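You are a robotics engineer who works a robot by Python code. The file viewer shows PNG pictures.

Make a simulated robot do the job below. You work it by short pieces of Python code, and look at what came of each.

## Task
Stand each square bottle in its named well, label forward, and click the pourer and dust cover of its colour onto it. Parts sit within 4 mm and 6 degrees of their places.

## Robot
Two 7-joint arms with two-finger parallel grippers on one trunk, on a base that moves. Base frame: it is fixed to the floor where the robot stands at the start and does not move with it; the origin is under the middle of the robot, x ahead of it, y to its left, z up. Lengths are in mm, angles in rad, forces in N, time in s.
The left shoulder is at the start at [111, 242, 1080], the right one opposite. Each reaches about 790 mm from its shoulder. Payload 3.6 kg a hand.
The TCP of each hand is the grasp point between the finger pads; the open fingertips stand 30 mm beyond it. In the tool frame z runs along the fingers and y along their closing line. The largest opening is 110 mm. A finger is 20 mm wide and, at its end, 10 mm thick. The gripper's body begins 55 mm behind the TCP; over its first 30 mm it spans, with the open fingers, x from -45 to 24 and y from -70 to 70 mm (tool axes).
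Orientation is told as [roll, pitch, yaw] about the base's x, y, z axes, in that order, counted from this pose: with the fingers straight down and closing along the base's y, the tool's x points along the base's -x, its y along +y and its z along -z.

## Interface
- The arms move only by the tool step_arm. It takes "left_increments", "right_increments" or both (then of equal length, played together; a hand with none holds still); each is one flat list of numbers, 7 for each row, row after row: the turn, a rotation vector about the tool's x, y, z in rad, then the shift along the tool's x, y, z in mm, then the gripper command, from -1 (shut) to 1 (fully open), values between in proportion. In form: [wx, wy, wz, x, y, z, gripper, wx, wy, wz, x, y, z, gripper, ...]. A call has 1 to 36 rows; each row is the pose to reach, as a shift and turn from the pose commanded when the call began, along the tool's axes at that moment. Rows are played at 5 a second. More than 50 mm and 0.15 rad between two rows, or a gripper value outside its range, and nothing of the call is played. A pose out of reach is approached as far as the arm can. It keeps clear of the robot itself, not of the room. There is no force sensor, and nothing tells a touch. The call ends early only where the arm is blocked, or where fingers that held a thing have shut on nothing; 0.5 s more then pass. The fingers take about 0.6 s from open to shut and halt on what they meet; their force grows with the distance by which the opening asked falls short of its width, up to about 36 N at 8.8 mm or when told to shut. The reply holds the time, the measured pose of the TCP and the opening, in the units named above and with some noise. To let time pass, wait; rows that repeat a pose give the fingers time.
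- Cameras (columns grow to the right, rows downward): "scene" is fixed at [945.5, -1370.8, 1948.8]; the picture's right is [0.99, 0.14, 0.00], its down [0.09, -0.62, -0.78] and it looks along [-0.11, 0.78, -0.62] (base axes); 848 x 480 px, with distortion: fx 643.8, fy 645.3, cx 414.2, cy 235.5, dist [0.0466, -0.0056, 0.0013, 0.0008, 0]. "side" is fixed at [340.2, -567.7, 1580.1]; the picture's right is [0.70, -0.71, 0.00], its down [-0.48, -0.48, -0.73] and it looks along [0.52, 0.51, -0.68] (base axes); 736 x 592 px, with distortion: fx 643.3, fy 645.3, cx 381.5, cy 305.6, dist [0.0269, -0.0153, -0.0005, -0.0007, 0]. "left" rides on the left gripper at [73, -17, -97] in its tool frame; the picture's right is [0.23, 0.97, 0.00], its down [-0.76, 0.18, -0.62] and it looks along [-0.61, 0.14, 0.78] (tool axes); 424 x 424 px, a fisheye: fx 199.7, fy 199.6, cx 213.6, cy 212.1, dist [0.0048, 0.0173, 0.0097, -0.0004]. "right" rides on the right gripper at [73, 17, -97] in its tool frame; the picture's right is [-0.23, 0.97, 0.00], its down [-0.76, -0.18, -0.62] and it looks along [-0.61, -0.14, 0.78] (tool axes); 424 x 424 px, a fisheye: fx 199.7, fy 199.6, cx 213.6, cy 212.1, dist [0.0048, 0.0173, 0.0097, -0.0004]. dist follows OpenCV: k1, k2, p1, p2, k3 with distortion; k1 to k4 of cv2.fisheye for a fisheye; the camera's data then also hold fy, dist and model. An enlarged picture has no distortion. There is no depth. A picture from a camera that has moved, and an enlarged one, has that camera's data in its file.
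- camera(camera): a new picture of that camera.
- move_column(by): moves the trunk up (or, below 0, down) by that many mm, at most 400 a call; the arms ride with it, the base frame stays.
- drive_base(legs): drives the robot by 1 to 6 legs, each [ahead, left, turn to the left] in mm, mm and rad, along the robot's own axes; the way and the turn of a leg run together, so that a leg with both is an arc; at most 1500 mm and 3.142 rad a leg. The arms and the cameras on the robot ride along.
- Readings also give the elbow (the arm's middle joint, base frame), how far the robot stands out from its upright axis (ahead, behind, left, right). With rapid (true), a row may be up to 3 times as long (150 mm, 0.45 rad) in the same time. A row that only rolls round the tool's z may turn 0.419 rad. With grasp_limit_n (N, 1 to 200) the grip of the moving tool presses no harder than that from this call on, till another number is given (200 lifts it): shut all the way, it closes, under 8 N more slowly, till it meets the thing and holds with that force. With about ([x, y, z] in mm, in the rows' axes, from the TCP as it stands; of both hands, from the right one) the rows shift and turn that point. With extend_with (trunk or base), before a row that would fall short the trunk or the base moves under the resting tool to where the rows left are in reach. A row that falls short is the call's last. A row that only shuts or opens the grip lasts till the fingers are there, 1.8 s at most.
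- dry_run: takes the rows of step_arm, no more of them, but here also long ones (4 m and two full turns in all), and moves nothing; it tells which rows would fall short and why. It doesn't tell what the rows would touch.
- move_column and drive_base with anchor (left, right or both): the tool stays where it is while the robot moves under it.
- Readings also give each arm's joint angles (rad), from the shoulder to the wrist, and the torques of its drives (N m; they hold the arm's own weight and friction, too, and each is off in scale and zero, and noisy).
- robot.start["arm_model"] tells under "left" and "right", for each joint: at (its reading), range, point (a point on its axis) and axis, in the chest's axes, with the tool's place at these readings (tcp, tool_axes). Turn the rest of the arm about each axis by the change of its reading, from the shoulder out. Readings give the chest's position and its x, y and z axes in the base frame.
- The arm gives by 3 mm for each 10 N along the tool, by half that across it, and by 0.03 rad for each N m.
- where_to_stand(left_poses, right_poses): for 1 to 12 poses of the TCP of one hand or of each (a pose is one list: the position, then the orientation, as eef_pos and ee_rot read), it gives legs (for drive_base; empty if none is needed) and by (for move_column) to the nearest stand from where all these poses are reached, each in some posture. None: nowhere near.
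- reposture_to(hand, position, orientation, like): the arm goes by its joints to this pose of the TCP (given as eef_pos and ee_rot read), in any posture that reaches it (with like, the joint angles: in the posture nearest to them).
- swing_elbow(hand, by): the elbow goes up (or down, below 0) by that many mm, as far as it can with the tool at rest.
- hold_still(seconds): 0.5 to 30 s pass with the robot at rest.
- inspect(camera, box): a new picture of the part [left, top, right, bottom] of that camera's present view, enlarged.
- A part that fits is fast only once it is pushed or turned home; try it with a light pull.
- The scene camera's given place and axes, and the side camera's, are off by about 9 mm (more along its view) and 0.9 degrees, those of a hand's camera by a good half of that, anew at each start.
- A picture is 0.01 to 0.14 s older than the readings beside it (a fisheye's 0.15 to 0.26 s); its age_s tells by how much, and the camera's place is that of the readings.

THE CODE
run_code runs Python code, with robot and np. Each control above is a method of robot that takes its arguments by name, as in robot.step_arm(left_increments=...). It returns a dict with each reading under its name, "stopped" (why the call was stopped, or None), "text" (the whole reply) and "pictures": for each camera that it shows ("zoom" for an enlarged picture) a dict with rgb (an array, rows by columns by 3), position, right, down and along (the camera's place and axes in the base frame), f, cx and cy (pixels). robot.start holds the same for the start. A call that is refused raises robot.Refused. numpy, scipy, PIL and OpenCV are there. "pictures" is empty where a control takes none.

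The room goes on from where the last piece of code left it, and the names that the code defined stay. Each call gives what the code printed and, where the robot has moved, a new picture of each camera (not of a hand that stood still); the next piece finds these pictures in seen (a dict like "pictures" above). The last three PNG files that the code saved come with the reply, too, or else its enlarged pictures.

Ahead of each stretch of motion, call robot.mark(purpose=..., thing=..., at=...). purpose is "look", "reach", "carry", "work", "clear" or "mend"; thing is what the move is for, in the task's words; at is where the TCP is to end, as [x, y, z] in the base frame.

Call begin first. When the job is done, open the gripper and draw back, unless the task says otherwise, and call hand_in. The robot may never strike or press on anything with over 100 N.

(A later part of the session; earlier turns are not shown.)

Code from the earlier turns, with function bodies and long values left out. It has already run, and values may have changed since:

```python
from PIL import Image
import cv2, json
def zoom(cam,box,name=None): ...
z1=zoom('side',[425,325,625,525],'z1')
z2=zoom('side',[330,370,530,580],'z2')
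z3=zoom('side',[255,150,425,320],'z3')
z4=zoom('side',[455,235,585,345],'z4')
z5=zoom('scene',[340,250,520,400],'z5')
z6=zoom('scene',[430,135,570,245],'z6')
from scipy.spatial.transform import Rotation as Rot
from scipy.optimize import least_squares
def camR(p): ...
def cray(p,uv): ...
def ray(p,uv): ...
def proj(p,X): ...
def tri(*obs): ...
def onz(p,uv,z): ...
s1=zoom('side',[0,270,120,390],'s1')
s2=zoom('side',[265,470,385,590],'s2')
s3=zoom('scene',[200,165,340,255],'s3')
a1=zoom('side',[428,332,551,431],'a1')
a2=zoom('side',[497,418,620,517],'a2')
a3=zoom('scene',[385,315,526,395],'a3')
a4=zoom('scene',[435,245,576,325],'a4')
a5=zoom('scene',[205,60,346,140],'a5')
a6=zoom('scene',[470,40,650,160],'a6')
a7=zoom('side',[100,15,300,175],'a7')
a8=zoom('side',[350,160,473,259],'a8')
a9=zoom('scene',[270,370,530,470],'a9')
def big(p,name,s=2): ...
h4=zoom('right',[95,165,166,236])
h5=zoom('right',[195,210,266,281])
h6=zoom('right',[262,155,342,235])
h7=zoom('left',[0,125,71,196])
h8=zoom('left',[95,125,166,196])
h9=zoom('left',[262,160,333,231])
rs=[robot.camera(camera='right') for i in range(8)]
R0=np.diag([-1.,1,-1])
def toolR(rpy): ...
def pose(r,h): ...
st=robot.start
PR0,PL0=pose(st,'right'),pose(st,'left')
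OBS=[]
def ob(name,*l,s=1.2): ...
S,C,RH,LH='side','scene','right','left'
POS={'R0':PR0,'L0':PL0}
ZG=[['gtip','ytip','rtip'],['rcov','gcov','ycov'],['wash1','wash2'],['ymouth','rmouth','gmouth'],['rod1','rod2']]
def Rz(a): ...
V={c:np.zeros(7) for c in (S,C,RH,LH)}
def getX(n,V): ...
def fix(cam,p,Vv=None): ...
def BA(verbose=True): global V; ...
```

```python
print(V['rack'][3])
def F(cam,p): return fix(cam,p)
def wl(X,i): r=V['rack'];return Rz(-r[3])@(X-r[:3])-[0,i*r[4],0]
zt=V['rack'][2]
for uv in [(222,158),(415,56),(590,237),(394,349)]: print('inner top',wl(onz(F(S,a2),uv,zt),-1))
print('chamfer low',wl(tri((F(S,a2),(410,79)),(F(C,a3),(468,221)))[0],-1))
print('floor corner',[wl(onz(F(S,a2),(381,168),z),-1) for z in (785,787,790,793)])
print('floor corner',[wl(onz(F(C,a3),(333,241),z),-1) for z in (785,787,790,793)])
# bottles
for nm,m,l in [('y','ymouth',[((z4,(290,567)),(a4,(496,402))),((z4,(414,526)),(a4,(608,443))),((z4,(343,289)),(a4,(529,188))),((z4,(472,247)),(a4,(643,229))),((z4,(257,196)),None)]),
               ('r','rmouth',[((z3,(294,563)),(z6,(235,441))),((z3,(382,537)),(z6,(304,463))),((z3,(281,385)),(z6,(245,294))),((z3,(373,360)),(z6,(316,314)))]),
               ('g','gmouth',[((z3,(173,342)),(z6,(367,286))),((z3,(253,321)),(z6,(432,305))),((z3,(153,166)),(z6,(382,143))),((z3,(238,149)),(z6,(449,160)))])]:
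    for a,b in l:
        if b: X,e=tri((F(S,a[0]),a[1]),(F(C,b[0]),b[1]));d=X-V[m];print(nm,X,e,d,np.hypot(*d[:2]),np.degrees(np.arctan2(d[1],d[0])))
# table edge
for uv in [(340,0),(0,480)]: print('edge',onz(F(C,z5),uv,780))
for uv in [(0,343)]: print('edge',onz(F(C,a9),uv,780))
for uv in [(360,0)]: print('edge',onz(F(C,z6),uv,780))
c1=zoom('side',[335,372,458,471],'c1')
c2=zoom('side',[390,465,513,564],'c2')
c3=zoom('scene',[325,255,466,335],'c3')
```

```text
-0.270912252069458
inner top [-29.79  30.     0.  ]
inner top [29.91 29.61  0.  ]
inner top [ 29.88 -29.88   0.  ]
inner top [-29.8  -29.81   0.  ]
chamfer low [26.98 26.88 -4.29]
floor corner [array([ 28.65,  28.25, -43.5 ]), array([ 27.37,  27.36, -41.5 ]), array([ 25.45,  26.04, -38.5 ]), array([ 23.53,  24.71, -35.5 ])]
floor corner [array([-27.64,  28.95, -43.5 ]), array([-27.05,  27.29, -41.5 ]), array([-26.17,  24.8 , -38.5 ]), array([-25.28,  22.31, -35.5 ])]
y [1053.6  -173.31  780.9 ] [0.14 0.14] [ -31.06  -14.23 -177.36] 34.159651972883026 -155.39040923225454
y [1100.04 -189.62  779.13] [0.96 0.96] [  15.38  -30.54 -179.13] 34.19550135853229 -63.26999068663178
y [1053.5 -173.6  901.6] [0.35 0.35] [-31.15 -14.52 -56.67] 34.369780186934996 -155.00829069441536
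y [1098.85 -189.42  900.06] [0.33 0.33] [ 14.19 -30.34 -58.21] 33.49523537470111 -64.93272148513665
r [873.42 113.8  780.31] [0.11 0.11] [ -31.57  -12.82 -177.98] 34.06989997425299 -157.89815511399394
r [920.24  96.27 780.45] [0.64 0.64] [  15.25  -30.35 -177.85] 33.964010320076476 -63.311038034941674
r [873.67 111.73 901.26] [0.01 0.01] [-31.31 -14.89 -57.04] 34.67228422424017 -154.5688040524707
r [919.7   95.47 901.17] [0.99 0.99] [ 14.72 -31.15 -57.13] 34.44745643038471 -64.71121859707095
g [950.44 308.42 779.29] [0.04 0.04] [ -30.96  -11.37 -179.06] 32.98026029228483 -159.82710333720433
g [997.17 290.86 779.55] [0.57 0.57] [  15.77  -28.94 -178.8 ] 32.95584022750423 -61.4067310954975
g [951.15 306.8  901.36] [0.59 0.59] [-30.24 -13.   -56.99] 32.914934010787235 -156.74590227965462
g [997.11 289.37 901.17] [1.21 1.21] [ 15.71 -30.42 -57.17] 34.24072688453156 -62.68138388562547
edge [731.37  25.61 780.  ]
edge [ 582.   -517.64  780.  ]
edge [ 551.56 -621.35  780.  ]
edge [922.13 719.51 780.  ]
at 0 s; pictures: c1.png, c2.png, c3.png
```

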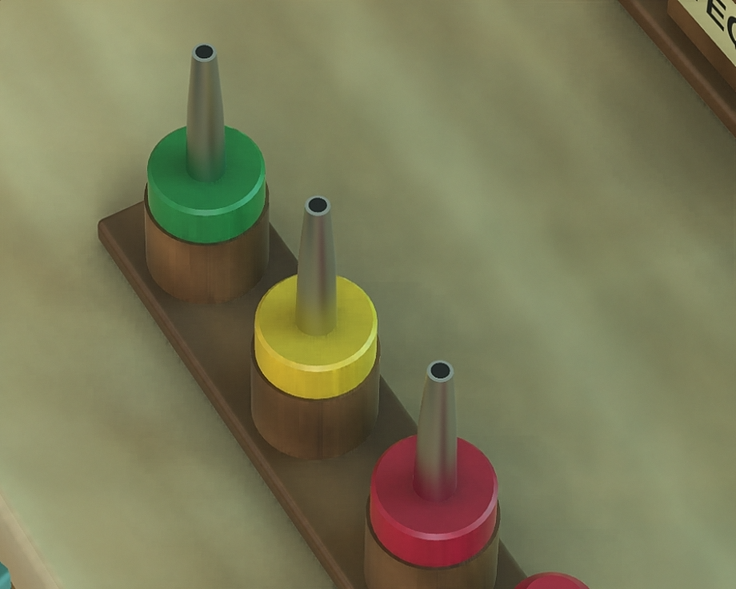

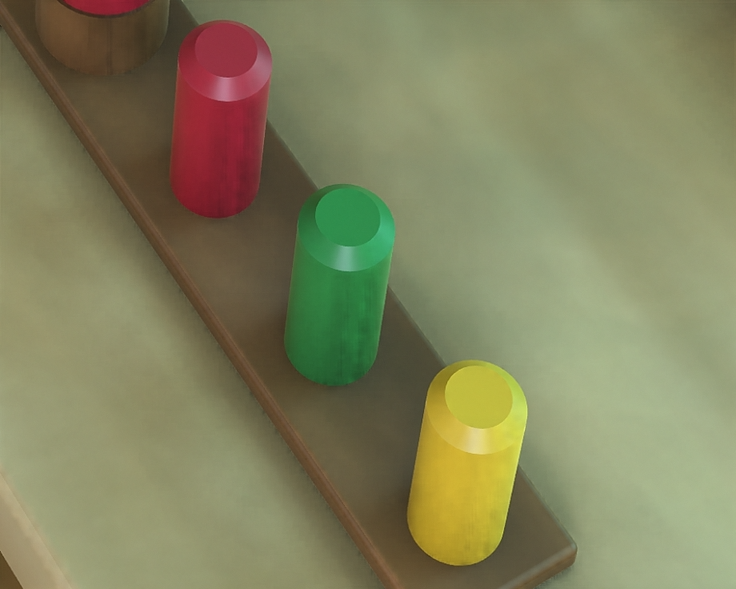

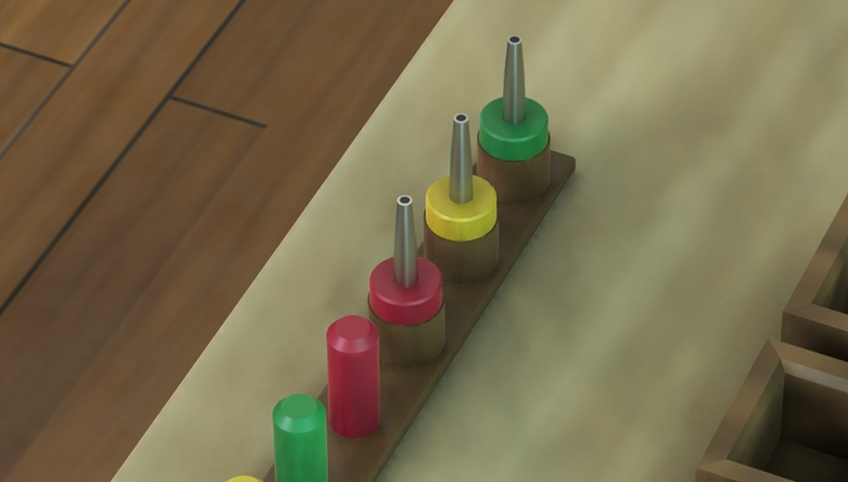

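```python
def circ(c,r,n=48,R=np.eye(3)):
    t=np.linspace(0,2*np.pi,n+1);return np.array(c)+np.c_[r*np.cos(t),r*np.sin(t),0*t]@R.T
def sq(c,h,yaw):
    return np.array(c)+np.array([[h,h,0],[h,-h,0],[-h,-h,0],[-h,h,0],[h,h,0]])@Rz(yaw).T
def draw(cam,p,lines,name=None,s=1,col=(255,255,255),fixed=False):
    im=cv2.resize(p['rgb'],None,fx=s,fy=s,interpolation=cv2.INTER_CUBIC).copy();q=p if fixed else F(cam,p)
    for L in lines:
        uv=(proj(q,L)+.5)*s-.5
        cv2.polylines(im,[np.round(uv*16).astype(np.int32)],False,col,1,cv2.LINE_AA,4)
    if name: Image.fromarray(im).save(name+'.png')
    return im
def at(X,z): return np.array([X[0],X[1],z],float)
L=[]
for k in ['gtip','ytip','rtip']:
    L+=[circ(V[k],3),circ(at(V[k],823),15),circ(at(V[k],811),15),circ(at(V[k],786),16)]
for k in ['gcov','ycov','rcov']:
    L+=[circ(V[k],7),circ(at(V[k],786),11)]
draw(S,c1,L,'o1');draw(S,c2,L,'o2')
BY={'y':np.radians(-19.5),'r':np.radians(-20),'g':np.radians(-20.5)}
def bottle(m,yaw): 
    a,b=sq(m-[0,0,178],25,yaw),sq(m-[0,0,57],25,yaw)
    return [circ(m,13.5),circ(m,9.5),a,b]+[np.array([a[i],b[i]]) for i in range(4)]
L=sum([bottle(V[k+'mouth'],BY[k]) for k in 'yrg'],[])
Image.fromarray(np.hstack([draw(S,z3,L)[:,80:450],draw(S,z4,L)[:,150:550]])).save('o3.png')
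```

```text
at 0 s; pictures: o1.png, o2.png, o3.png
```

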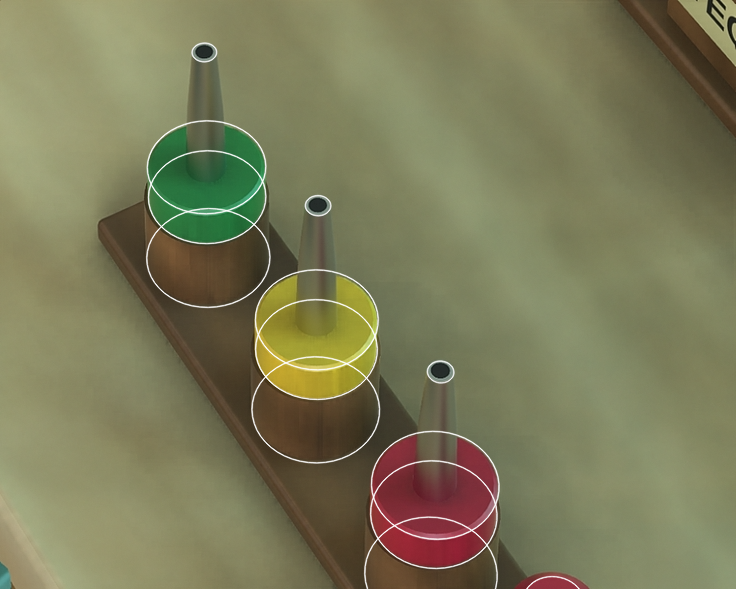

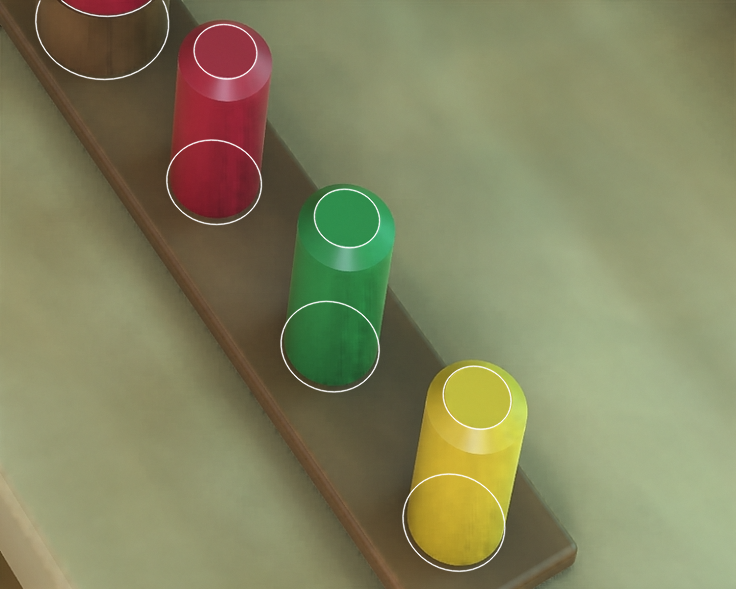

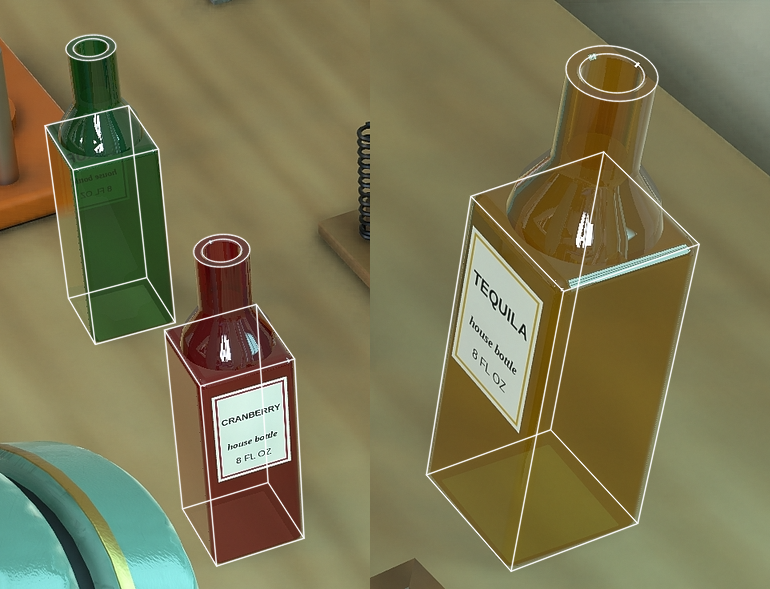

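```python
TY=V['rack'][3];RT=Rz(TY)
T=lambda X:RT.T@np.array(X,float)   # base->table
B=lambda u,v,z:RT@np.array([u,v,z],float)
P0=st['pictures']
print('legs',T(onz(F(RH,P0['right']),(72,132),0)),T(onz(F(RH,P0['right']),(317,133),0)),T(onz(F(LH,P0['left']),(238,161),0)))
print('card',T(onz(F(C,a9),(199,358),781)),T(onz(F(C,a9),(481,471),781)),[T(onz(F(C,a9),(417,170),z)) for z in (980,1020,1060)])
print('wall',T(onz(F(S,z4),(736,328),780)))
for k in V:
    if len(V[k])==3 and V[k][2]>500: print(k,T(V[k]))
well=lambda i:V['rack'][:3]+RT@[0,i*V['rack'][4],0]
ps=[(at(V['rmouth'],910),180),(at(well(0),980),90),(at(V['gmouth'],910),90),(at(well(-1),980),180),(at(V['ymouth'],910),90),(at(V['ymouth'],980),90),(at(well(1),1060),90),(at(well(-1),1060),90),(at(V['gtip'],842),90),(at(V['ycov'],842),90)]
r=robot.where_to_stand(left_poses=[list(map(float,p))+[0,0,float((np.radians(y)+TY+np.pi)%(2*np.pi)-np.pi)] for p,y in ps]);print(r['text'])
r=robot.where_to_stand(right_poses=[list(map(float,p))+[0,0,float((np.radians(y-90)+TY+np.pi)%(2*np.pi)-np.pi)] for p,y in ps]);print(r['text'])
zoom('scene',[40,20,340,470],'rb');
```

```text
legs [  747.13 -1141.37     0.  ] [731.65 503.63   0.  ] [736.4  504.88  -0.  ]
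card [ 818.85 -409.58  781.  ] [1012.78 -408.64  781.  ] [array([ 950.07, -362.93,  980.  ]), array([ 963.73, -392.  , 1020.  ]), array([ 977.39, -421.07, 1060.  ])]
wall [1270.32  129.92  780.  ]
gtip [775.62  89.47 867.12]
ytip [775.72  34.58 867.09]
rtip [775.61 -20.53 867.13]
rcov [775.38 -70.4  840.2 ]
gcov [ 775.43 -118.22  840.23]
ycov [ 775.4  -165.91  840.22]
wash1 [1101.86  -40.18  794.64]
wash2 [ 745.84 -415.46  794.66]
bar1 [1056.83 -164.11  792.43]
ymouth [1087.67  136.99  958.27]
rmouth [838.1  364.18 958.29]
gmouth [860.02 570.76 958.34]
siphon [1027.17  287.88 1003.17]
rod1 [ 845.29  853.88 1043.86]
rod2 [ 845.16  710.68 1043.85]
ring [ 785.31 1209.62  789.63]
salt [ 934.52 1394.94  852.89]
selz [ 934.29 1582.82  896.37]
legs: [[450.0, -150.0, 0.0], [0.0, 0.0, -0.524]]
by: 100.0
legs: [[525.0, 225.0, 0.0], [0.0, 0.0, 0.524]]
by: 200.0
at 0 s; pictures: scene, side, rb.png
```

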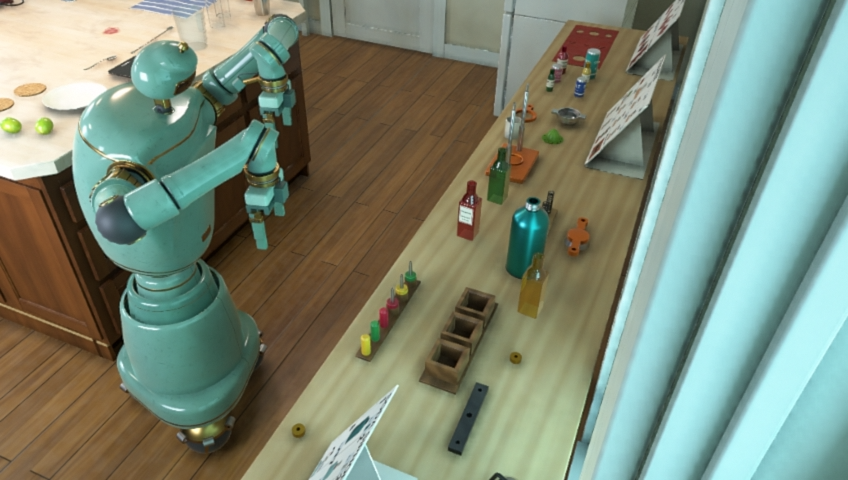

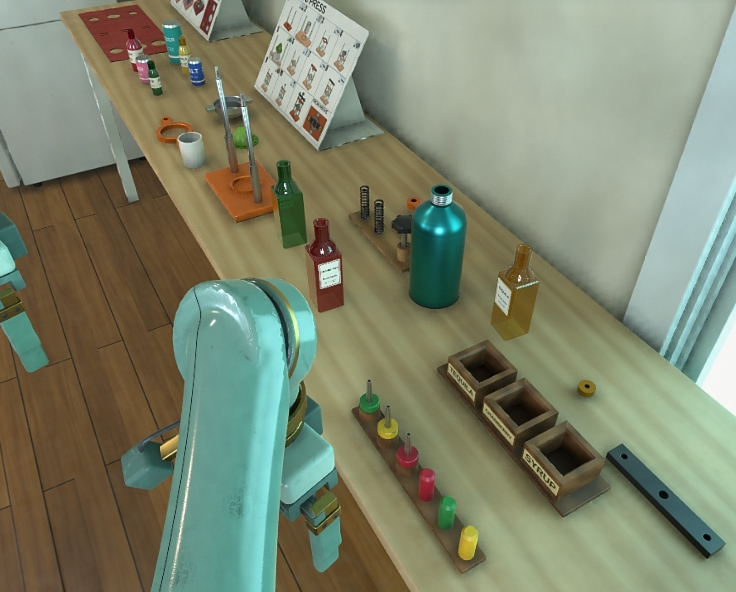

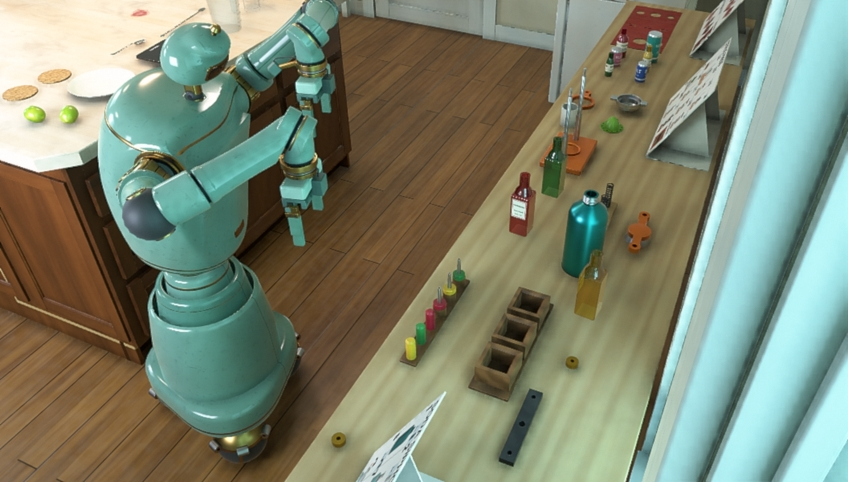

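```python
def Ry(deg,tilt=0): return Rz(TY+np.radians(deg))@R0
def rel(P,Q,g):
    return list(map(float,np.r_[Rot.from_matrix(P[1].T@Q[1]).as_rotvec(),P[1].T@(Q[0]-P[0]),g]))
def sim(stance,seq,dz=0):
    u,v,h=stance;Rs=Rz(TY+h);o=B(u,v,dz);rows=[]
    for p,y in seq: rows+=rel(PL0,(Rs.T@(p-o),Rs.T@Ry(y)),1)
    return robot.dry_run(left_increments=rows)
seq=[(B(800,100,1120),90),(at(V['rmouth'],1020),176),(at(V['rmouth'],910),176),(B(860,150,980),130),(at(well(0),980),90),(at(well(0),917),90),(at(well(0),1010),90),(at(V['gmouth'],1010),86),(at(V['gmouth'],910),86),(B(860,150,980),130),(at(well(-1),980),180),(at(well(-1),917),180),(at(V['ymouth'],1000),176),(at(V['ymouth'],910),176),(at(well(1),980),180),(at(V['gtip'],842),90),(at(well(-1),1090),90),(at(V['ycov'],842),90)]
r=sim((400,0,-0.45),seq,100);print(r['text']);print(r.keys())
```

```text
Traceback (most recent call last):
  File "code13", line 10, in <module>
    r=sim((400,0,-0.45),seq,100);print(r['text']);print(r.keys())
  File "code13", line 8, in sim
    return robot.dry_run(left_increments=rows)
           ~~~~~~~~~~~~~^^^^^^^^^^^^^^^^^^^^^^
Refused: row 18 goes too far
at 0 s; pictures: scene, side
```

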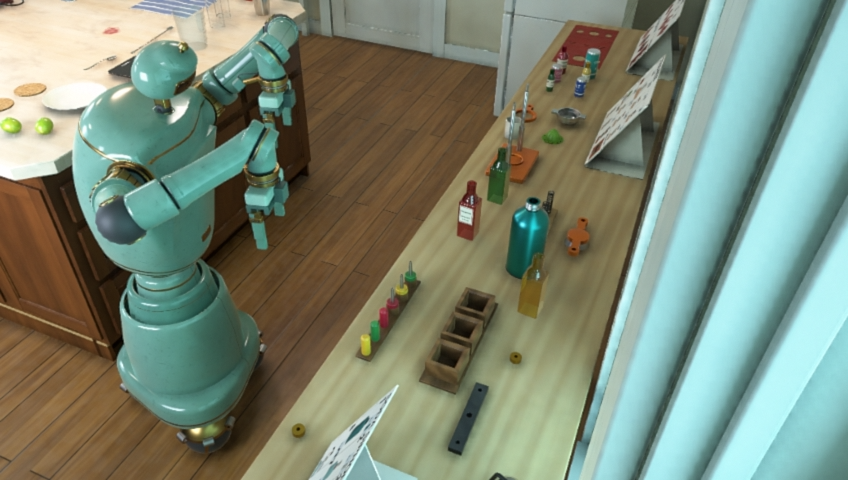

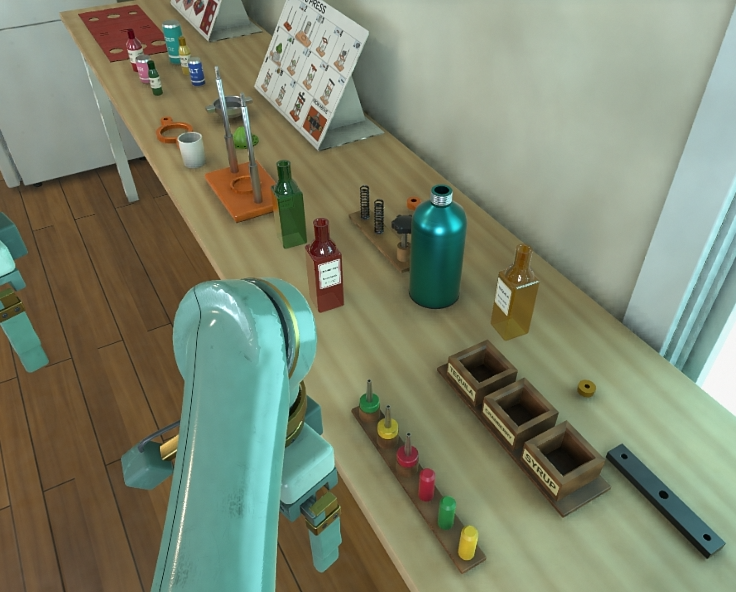

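```python
seqA=seq[:15]
seqB=[seq[0],(at(well(1),1000),180),(at(V['ytip'],1000),135),(at(V['ytip'],842),90),(at(V['ytip'],1000),90),(at(well(1),1090),90),(at(well(1),990),90),(at(V['gtip'],842),90),(at(well(-1),1090),90),(at(well(-1),990),90),(at(V['ycov'],1000),90),(at(V['ycov'],842),90),(at(well(1),1090),90)]
for stc,dz in [((400,0,-0.45),100),((400,0,-0.45),0)]:
    print(stc,dz);print(sim(stc,seqA,dz)['text']);print(sim(stc,seqB,dz)['text'])
```

```text
(400, 0, -0.45) 100
left hand would fall short: row 2, 3, 4, 11, 12, 13, 14, 15 (row 2: joint 4 at its end (1 is at the shoulder); short by 271.0 mm and 4.538 rad; another posture of the arm reaches the last pose; with extend_with the robot looks for a place from which the rows are in reach)
left hand would fall short: row 2, 3, 4, 5, 6, 8 (row 2: joint 3, 7 at its end (1 is at the shoulder); short by 101.0 mm and 2.286 rad; another posture of the arm reaches the last pose; with extend_with the robot looks for a place from which the rows are in reach)
(400, 0, -0.45) 0
left hand would fall short: row 2, 3, 4, 11, 12, 13, 14, 15 (row 2: joint 1, 6, 7 at its end (1 is at the shoulder); short by 188.0 mm and 3.142 rad; another posture of the arm reaches the last pose; with extend_with the robot looks for a place from which the rows are in reach)
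left hand would fall short: row 2, 3, 4, 5, 8, 9 (row 2: joint 1, 7 at its end (1 is at the shoulder); short by 111.0 mm and 2.513 rad; another posture of the arm reaches the last pose; with extend_with the robot looks for a place from which the rows are in reach)
at 0 s; pictures: scene, side
```

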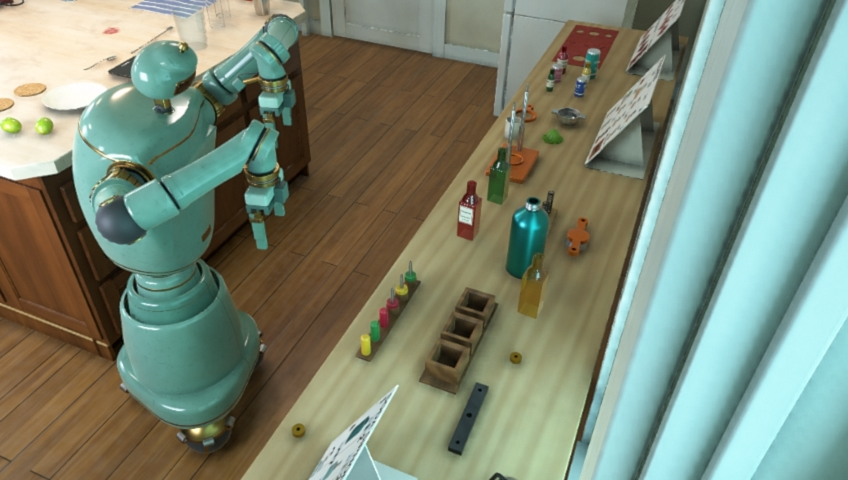

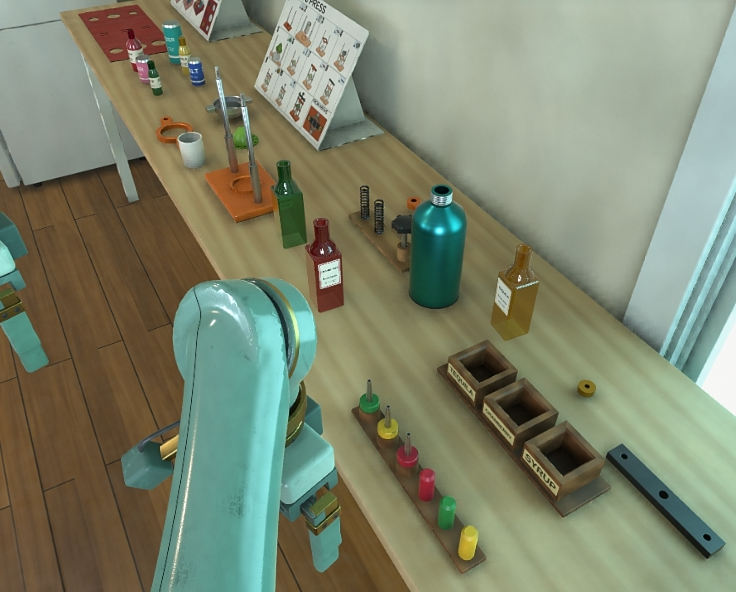

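```python
def sim(stance,seq,dz=0):
    u,v,h=stance;Rs=Rz(TY+h);o=B(u,v,dz);rows=[]
    for p,y in seq: rows+=[0,0,float(-(np.radians(y)-h))]+list(map(float,R0.T@(Rs.T@(p-o)-PL0[0])))+[1]
    return robot.dry_run(left_increments=rows)
for stc,dz in [((400,0,-0.45),100),((400,0,-0.45),0)]:
    print(stc,dz);print(sim(stc,seqA,dz)['text']);print(sim(stc,seqB,dz)['text'])
AM=st['arm_model']
def fk(h,q):
    m=AM[h];R=np.eye(3);t=np.zeros(3);pts=[];ax=[]
    for i in range(7):
        p=np.array(m['point'][i]);a=np.array(m['axis'][i]);a=a/np.linalg.norm(a)
        pts.append(R@p+t);ax.append(R@a)
        Ri=Rot.from_rotvec(a*(q[i]-m['at'][i])).as_matrix();t=t+R@(p-Ri@p);R=R@Ri
    return R@np.array(m['tcp'])+t,R@np.array(m['tool_axes']).T,np.array(pts),np.array(ax)
def track(h,q,p,R):
    lo,hi=np.array(AM[h]['range']).T
    for it in range(12):
        x,Rx,pts,ax=fk(h,q)
        e=np.r_[(p-x)/300,Rot.from_matrix(R@Rx.T).as_rotvec()]
        J=np.vstack([np.cross(ax,x-pts).T/300,ax.T]);Jp=J.T@np.linalg.inv(J@J.T+1e-4*np.eye(6))
        n=(q-(lo+hi)/2)/((hi-lo)/2)
        q=np.clip(q+Jp@e+(np.eye(7)-Jp@J)@(-0.05*n**5),lo,hi)
    return q,np.linalg.norm(e)
def simik(stance,seq,dz=0):
    u,v,h=stance;Rs=Rz(TY+h);o=B(u,v,dz)
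    Rc=Rs@np.array(st['chest axes']).T;pc=o+Rs@st['chest position']
    q=np.array(st['left_joint angles']);p0=o+Rs@PL0[0];y0=np.degrees(h)
    for p,y in seq:
        for s in np.linspace(0,1,10)[1:]:
            q,e=track('left',q,Rc.T@(p0+(p-p0)*s-pc),Rc.T@Ry(y0+(y-y0)*s))
        p0,y0=p,y;print(T(p).round(),y,q,round(e,3),T(pc+Rc@fk('left',q)[2][3]).round())
simik((400,0,-0.45),seqA+seqB[1:],0)
```

```text
(400, 0, -0.45) 100
left hand would fall short: row 2 (row 2: joint 4 at its end (1 is at the shoulder); short by 274.0 mm and 1.431 rad; another posture of the arm reaches the last pose; with extend_with the robot looks for a place from which the rows are in reach)
left hand would fall short: row 3, 4, 5, 6 (row 3: joint 4 at its end (1 is at the shoulder); short by 33.0 mm and 0.14 rad; another posture of the arm reaches the last pose; with extend_with the robot looks for a place from which the rows are in reach)
(400, 0, -0.45) 0
left hand would fall short: row 2, 3, 4 (row 2: joint 1, 6 at its end (1 is at the shoulder); short by 187.0 mm and 0.995 rad; another posture of the arm reaches the last pose; with extend_with the robot looks for a place from which the rows are in reach)
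left hand would fall short: row 4, 5, 8, 9 (row 4: joint 4 at its end (1 is at the shoulder); short by 154.0 mm and 0.768 rad; another posture of the arm reaches the last pose; with extend_with the robot looks for a place from which the rows are in reach)
[ 800.  100. 1120.] 90 [ 2.59  1.13 -1.48  2.26 -1.76  2.48 -0.8 ] 0.0 [ 824.  363. 1192.]
[ 838.  364. 1020.] 176 [ 1.58  2.2  -0.98  2.18 -2.04  2.25 -0.37] 0.0 [ 582.  477. 1136.]
[838. 364. 910.] 176 [ 1.4   2.26 -1.31  2.28 -1.89  1.61 -0.06] 0.0 [ 576.  471. 1160.]
[860. 150. 980.] 130 [ 1.13  1.36 -0.44  2.41 -2.38  2.6  -0.46] 0.0 [ 805.  408. 1051.]
[965. -35. 980.] 90 [ 2.08  0.78 -1.63  1.78 -2.05  2.03 -0.8 ] 0.0 [ 903.  246. 1140.]
[965. -35. 917.] 90 [ 2.04  0.79 -1.76  1.82 -2.    1.8  -0.67] 0.0 [ 905.  247. 1125.]
[ 965.  -35. 1010.] 90 [ 2.25  0.76 -1.76  1.74 -1.91  1.98 -0.81] 0.0 [ 893.  244. 1176.]
[ 860.  571. 1010.] 86 [ 1.34  2.22 -1.13  1.44 -1.96  2.02 -2.58] 0.0 [ 591.  469. 1170.]
[860. 571. 910.] 86 [ 1.23  2.22 -1.42  1.52 -1.62  1.5  -2.36] 0.0 [ 601.  467. 1177.]
[860. 150. 980.] 130 [ 0.32  2.35 -0.06  2.41 -1.31  1.23 -0.14] 0.0 [ 715.  365. 1299.]
[ 965. -130.  980.] 180 [-0.86  2.57  1.18  1.53 -1.67  1.7   0.9 ] 0.213 [ 896.  192. 1192.]
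[ 965. -130.  917.] 180 [-1.02  2.57  1.23  1.57 -1.79  1.64  0.98] 0.182 [ 909.  185. 1152.]
[1088.  137. 1000.] 176 [-0.53  2.25  0.68  1.4  -1.61  1.74  0.11] 0.0 [ 854.  306. 1213.]
[1088.  137.  910.] 176 [-0.65  2.25  0.59  1.47 -1.52  1.44  0.26] 0.0 [ 867.  302. 1189.]
[965.  60. 980.] 180 [-0.39  2.27  0.66  1.94 -1.54  1.53  0.74] 0.0 [ 837.  310. 1237.]
[ 965.   60. 1000.] 180 [-0.37  2.26  0.7   1.92 -1.55  1.61  0.7 ] 0.0 [ 833.  312. 1240.]
[ 776.   35. 1000.] 135 [-0.29  2.28  0.98  2.51 -1.42  1.5   0.58] 0.0 [ 817.  312. 1261.]
[776.  35. 842.] 90 [-0.74  2.42  0.71  2.51 -2.03  1.15  0.28] 0.116 [ 885.  248. 1196.]
[ 776.   35. 1000.] 90 [-0.3   2.27  0.99  2.51 -1.43  1.52 -0.2 ] 0.0 [ 819.  313. 1259.]
[ 965.   60. 1090.] 90 [-0.25  2.32  0.77  1.77 -1.52  1.88 -1.07] 0.0 [ 814.  306. 1269.]
[965.  60. 990.] 90 [-0.41  2.24  0.73  1.93 -1.58  1.61 -0.85] 0.0 [ 838.  314. 1232.]
[776.  89. 842.] 90 [-0.56  2.17  0.47  2.51 -2.12  1.2   0.1 ] 0.293 [ 852.  327. 1191.]
[ 965. -130. 1090.] 90 [-0.71  2.57  1.25  1.36 -1.68  2.   -0.89] 0.291 [ 878.  200. 1231.]
[ 965. -130.  990.] 90 [-0.91  2.57  1.29  1.52 -1.77  1.82 -0.7 ] 0.19 [ 900.  189. 1182.]
[ 775. -166. 1000.] 90 [-0.85  2.57  1.45  1.97 -1.67  1.72 -0.04] 0.39 [ 893.  192. 1202.]
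[ 775. -166.  842.] 90 [-1.15  2.57  1.28  2.04 -2.01  1.52  0.18] 0.461 [ 916.  182. 1117.]
[ 965.   60. 1090.] 90 [-0.31  2.28  0.86  1.77 -1.6   1.95 -1.07] 0.0 [ 822.  310. 1256.]
at 0 s; pictures: scene, side
```

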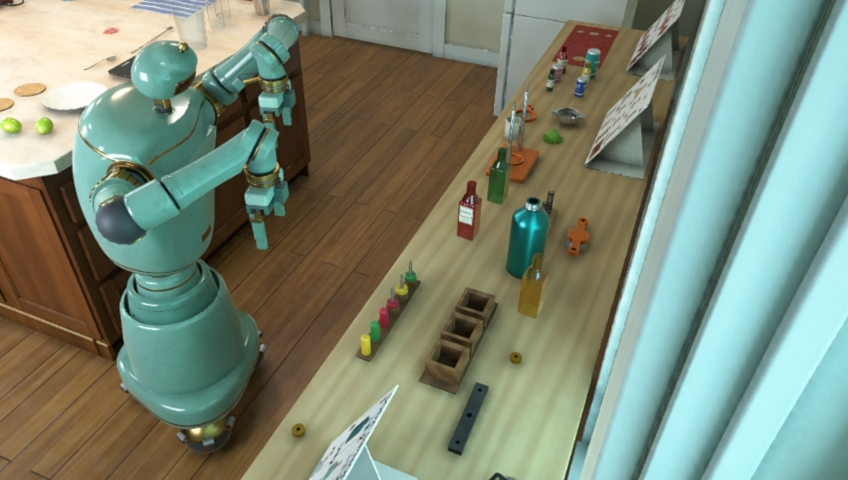

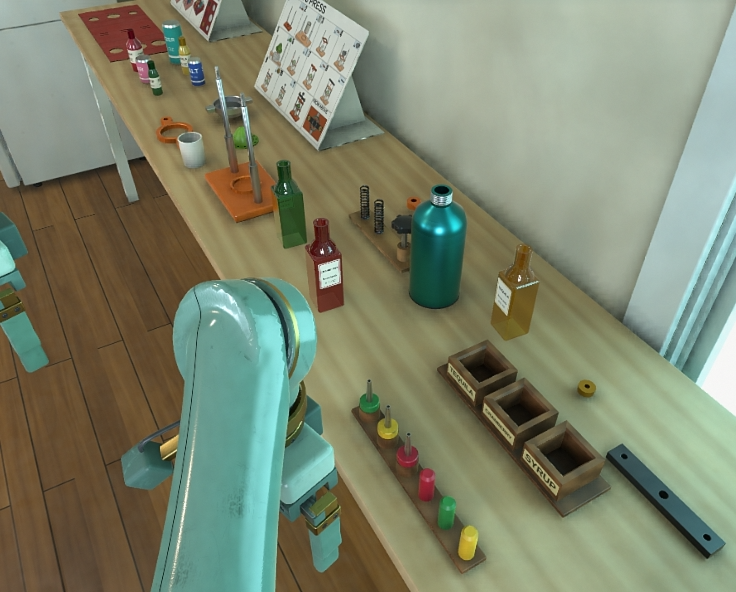

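```python
seqA=[(B(880,100,1060),40),(at(V['rmouth'],980),86),(at(V['rmouth'],910),86),(at(V['rmouth'],950),86),(B(875,170,990),45),(at(well(0),980),0),(at(well(0),917),0),(at(well(0),1010),0),(B(880,200,1020),40),(at(V['gmouth'],990),86),(at(V['gmouth'],910),86),(B(870,400,980),100),(B(880,150,980),140),(B(880,-100,980),180),(at(well(-1),980),180),(at(well(-1),917),180),(at(well(-1),1010),180),(at(V['ymouth'],1000),176),(at(V['ymouth'],910),176),(at(well(1),980),180)]
seqB=[(at(well(1),1010),90),(at(well(1),1010),180),(B(800,35,950),110),(at(V['ytip'],842),90),(at(V['ytip'],890),90),(at(well(1),1030),90),(at(well(1),990),90),(at(V['gtip'],842),90),(at(V['rtip'],890),90),(at(well(-1),1085),90),(at(well(-1),990),90),(at(V['ycov'],900),90),(at(V['ycov'],842),90),(at(well(1),1085),90)]
for stc in [(390,-20,-0.3),(370,0,-0.3),(390,-10,-0.2),(420,-40,-0.1)]:
    print(stc,sim(stc,seqA)['text'])
for stc in [(280,-228,-0.3),(320,-100,-0.3),(320,-150,-0.2),(370,0,-0.3),(390,-10,-0.2)]:
    print('B',stc,sim(stc,seqB)['text'])
```

```text
(390, -20, -0.3) every row is in reach
(370, 0, -0.3) every row is in reach
(390, -10, -0.2) every row is in reach
(420, -40, -0.1) every row is in reach
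B (280, -228, -0.3) every row is in reach
B (320, -100, -0.3) every row is in reach
B (320, -150, -0.2) every row is in reach
B (370, 0, -0.3) every row is in reach
B (390, -10, -0.2) every row is in reach
at 0 s; pictures: scene, side
```

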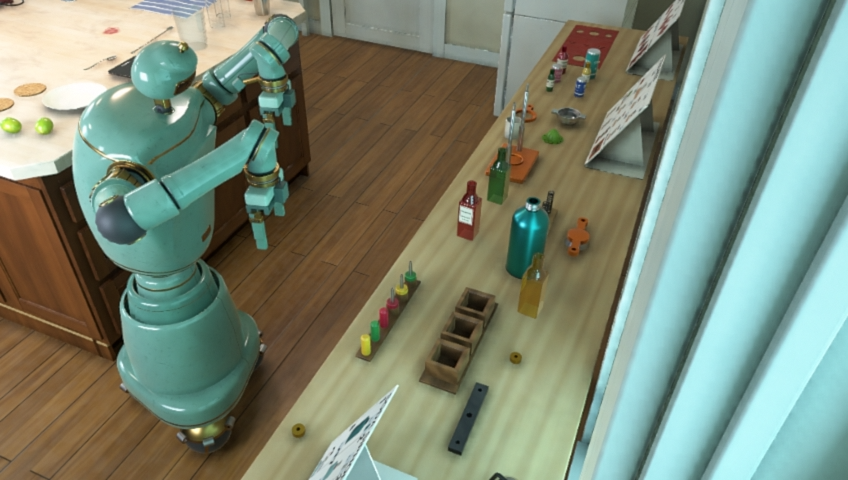

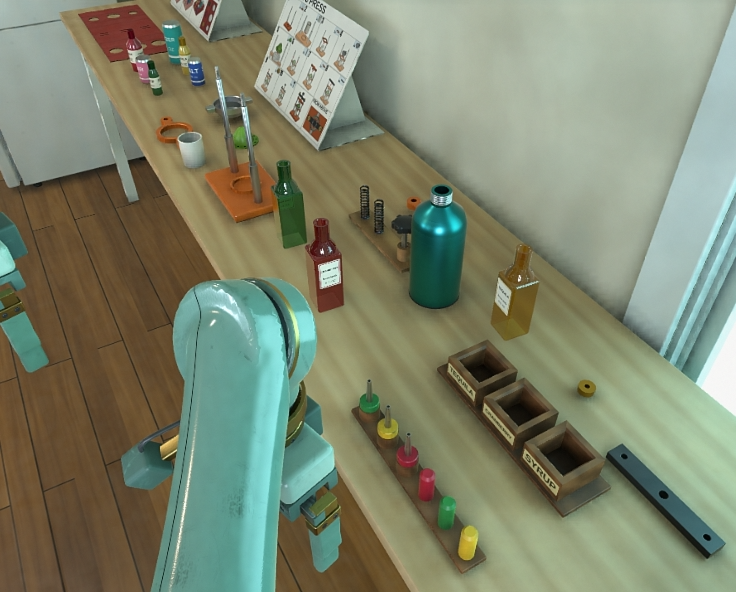

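```python
stc=(375,-5,-0.25)
ok=[sim(stc,s)['text'] for s in (seqA,seqB)];print(ok)
print('island',onz(F(C,P0['scene']),(112,360),0),onz(F(C,P0['scene']),(308,178),0))
if all('every' in t for t in ok):
    th=TY+stc[2];d=B(stc[0],stc[1],0)[:2]-np.array(st['robot x, y, heading'][:2])
    a,l=np.linalg.solve(np.array([[np.sin(th),-(1-np.cos(th))],[1-np.cos(th),np.sin(th)]])/th,d)
    print(a,l,th)
    robot.mark(purpose='reach',thing='cranberry bottle',at=list(map(float,B(stc[0],stc[1],0)+Rz(th)@PL0[0])))
    last=robot.drive_base(legs=[[float(a),float(l),float(th)]]);print(last['text'])
```

```text
['every row is in reach', 'every row is in reach']
island [-423.39  129.78    0.  ] [ -27.49 1486.89    0.  ]
380.8157726131544 -8.801093133480222 -0.520912252069458
time: 5.9
left_eef_pos: [733.2, -278.7, 1144.5]
left_ee_rot: [-0.001, 0.001, -0.517]
left_gripper_width: 110.3
left_joint angles: [2.529, 0.305, -1.567, 1.672, -1.6, 2.11, -2.447]
left_joint torques: [11.6, 0.9, 7.26, -3.12, 0.03, -0.18, 0.2]
left_elbow: [811.3, -5.5, 1277.6]
right_eef_pos: [637.8, -607.0, 1101.2]
right_ee_rot: [-0.001, 0.0, -0.518]
right_gripper_width: 110.0
right_joint angles: [2.515, 0.939, -1.815, 1.717, 2.861, -2.307, 1.632]
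right_joint torques: [11.97, -4.42, 5.46, -3.93, -0.02, 0.1, 0.04]
right_elbow: [365.1, -655.0, 1209.0]
trunk travel left (down, up): [-198.0, 565.0]
robot x, y, heading: [360.4, -102.2, -0.518]
stands out: [541.0, 308.0, 363.0, 549.0]
chest position: [440.6, -150.0, 1084.7]
chest axes: [[0.8411, -0.4778, -0.2536], [0.494, 0.8695, 0.0001], [0.2204, -0.1254, 0.9673]]
at 6 s; pictures: scene, right, left, side
```

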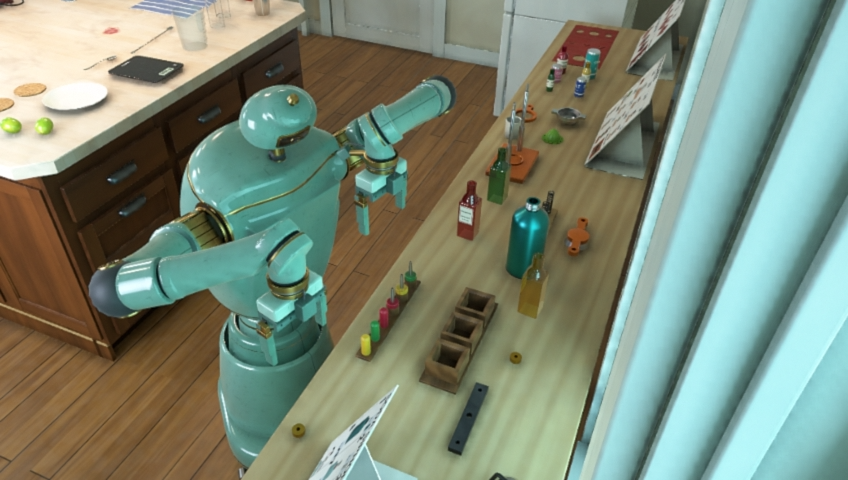

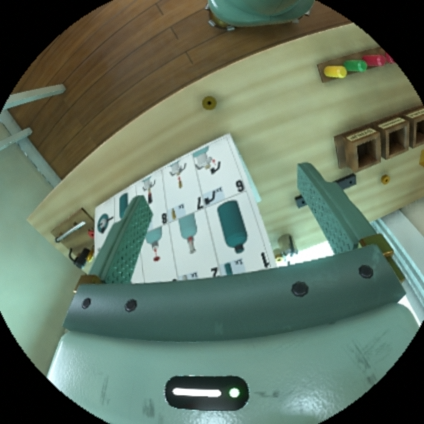

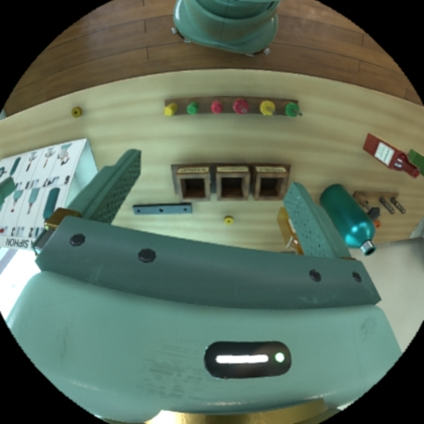

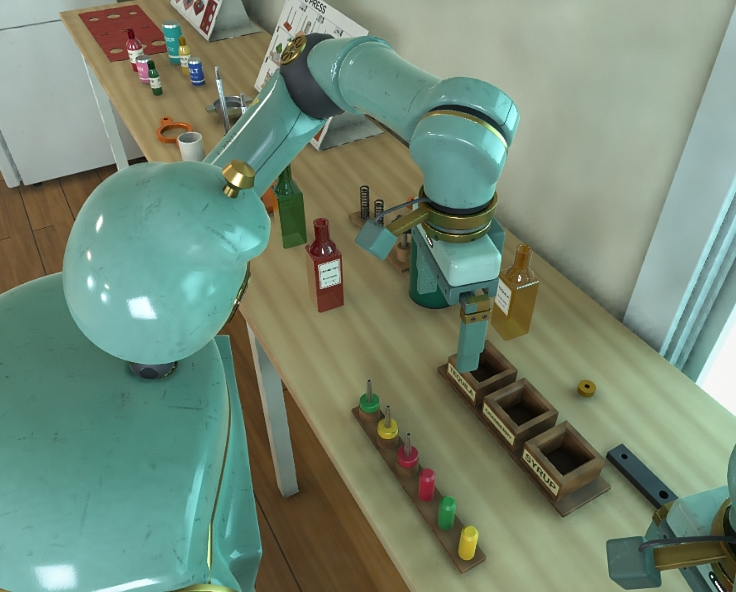

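```python
SZ={S:(736,592),C:(848,480),LH:(424,424),RH:(424,424)}
def zat(cam,X,k=6):
    p=robot.camera(camera=cam)['pictures'][cam];u,v=proj(F(cam,p),X)[0];W,H=SZ[cam];w,h=W/k/2,H/k/2
    u=np.clip(u,w,W-w);v=np.clip(v,h,H-h)
    return zoom(cam,[int(round(a)) for a in (u-w,v-h,u+w,v+h)])
def tiles(items,name,half=30,s=4,cols=5):
    # items: (cam,pic,X,label): crop centred on predicted point, with cross
    out=[];cs=[]
    for cam,p,X,lab in items:
        uv=proj(F(cam,p),X)[0];cs.append(uv);n=2*half*s
        M=np.array([[s,0,n/2-s*uv[0]],[0,s,n/2-s*uv[1]]]);im=cv2.warpAffine(p['rgb'],M,(n,n),flags=cv2.INTER_CUBIC)
        cv2.drawMarker(im,(n//2,n//2),(255,0,255),cv2.MARKER_CROSS,9,1);cv2.putText(im,lab,(3,14),0,.45,(255,255,255),1);cv2.rectangle(im,(0,0),(n-1,n-1),(0,0,0));out.append(im)
    while len(out)%cols: out.append(out[0]*0)
    Image.fromarray(np.vstack([np.hstack(out[i:i+cols]) for i in range(0,len(out),cols)])).save(name+'.png')
    return lambda i,x,y:cs[i]+(np.array([x-(i%cols)*n,y-(i//cols)*n])-n/2)/s
POS['L1']=pose(last,'left');POS['R1']=pose(last,'right');V['dpL1']=np.zeros(3);V['dpR1']=np.zeros(3)
IT=[]
for cam,n in [(S,('SC','L1',1,-1,110)),(S,('SC','L1',-1,-1,110)),(C,('SC','L1',1,-1,110)),(C,('SC','L1',-1,-1,110)),(C,('SC','R1',1,-1,110))]+[(LH,k) for k in ['gtip','ytip','rtip','ycov','wash1','wash2','bar1',('W',-1,1,-1,1),('W',1,-1,1,1),'rmouth']]:
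    X=getX(n,V);IT.append((cam,zat(cam,X),X,n))
g=tiles([(a,b,c,a+str(d)) for a,b,c,d in IT],'t')
```

```text
at 6 s; pictures: t.png
```

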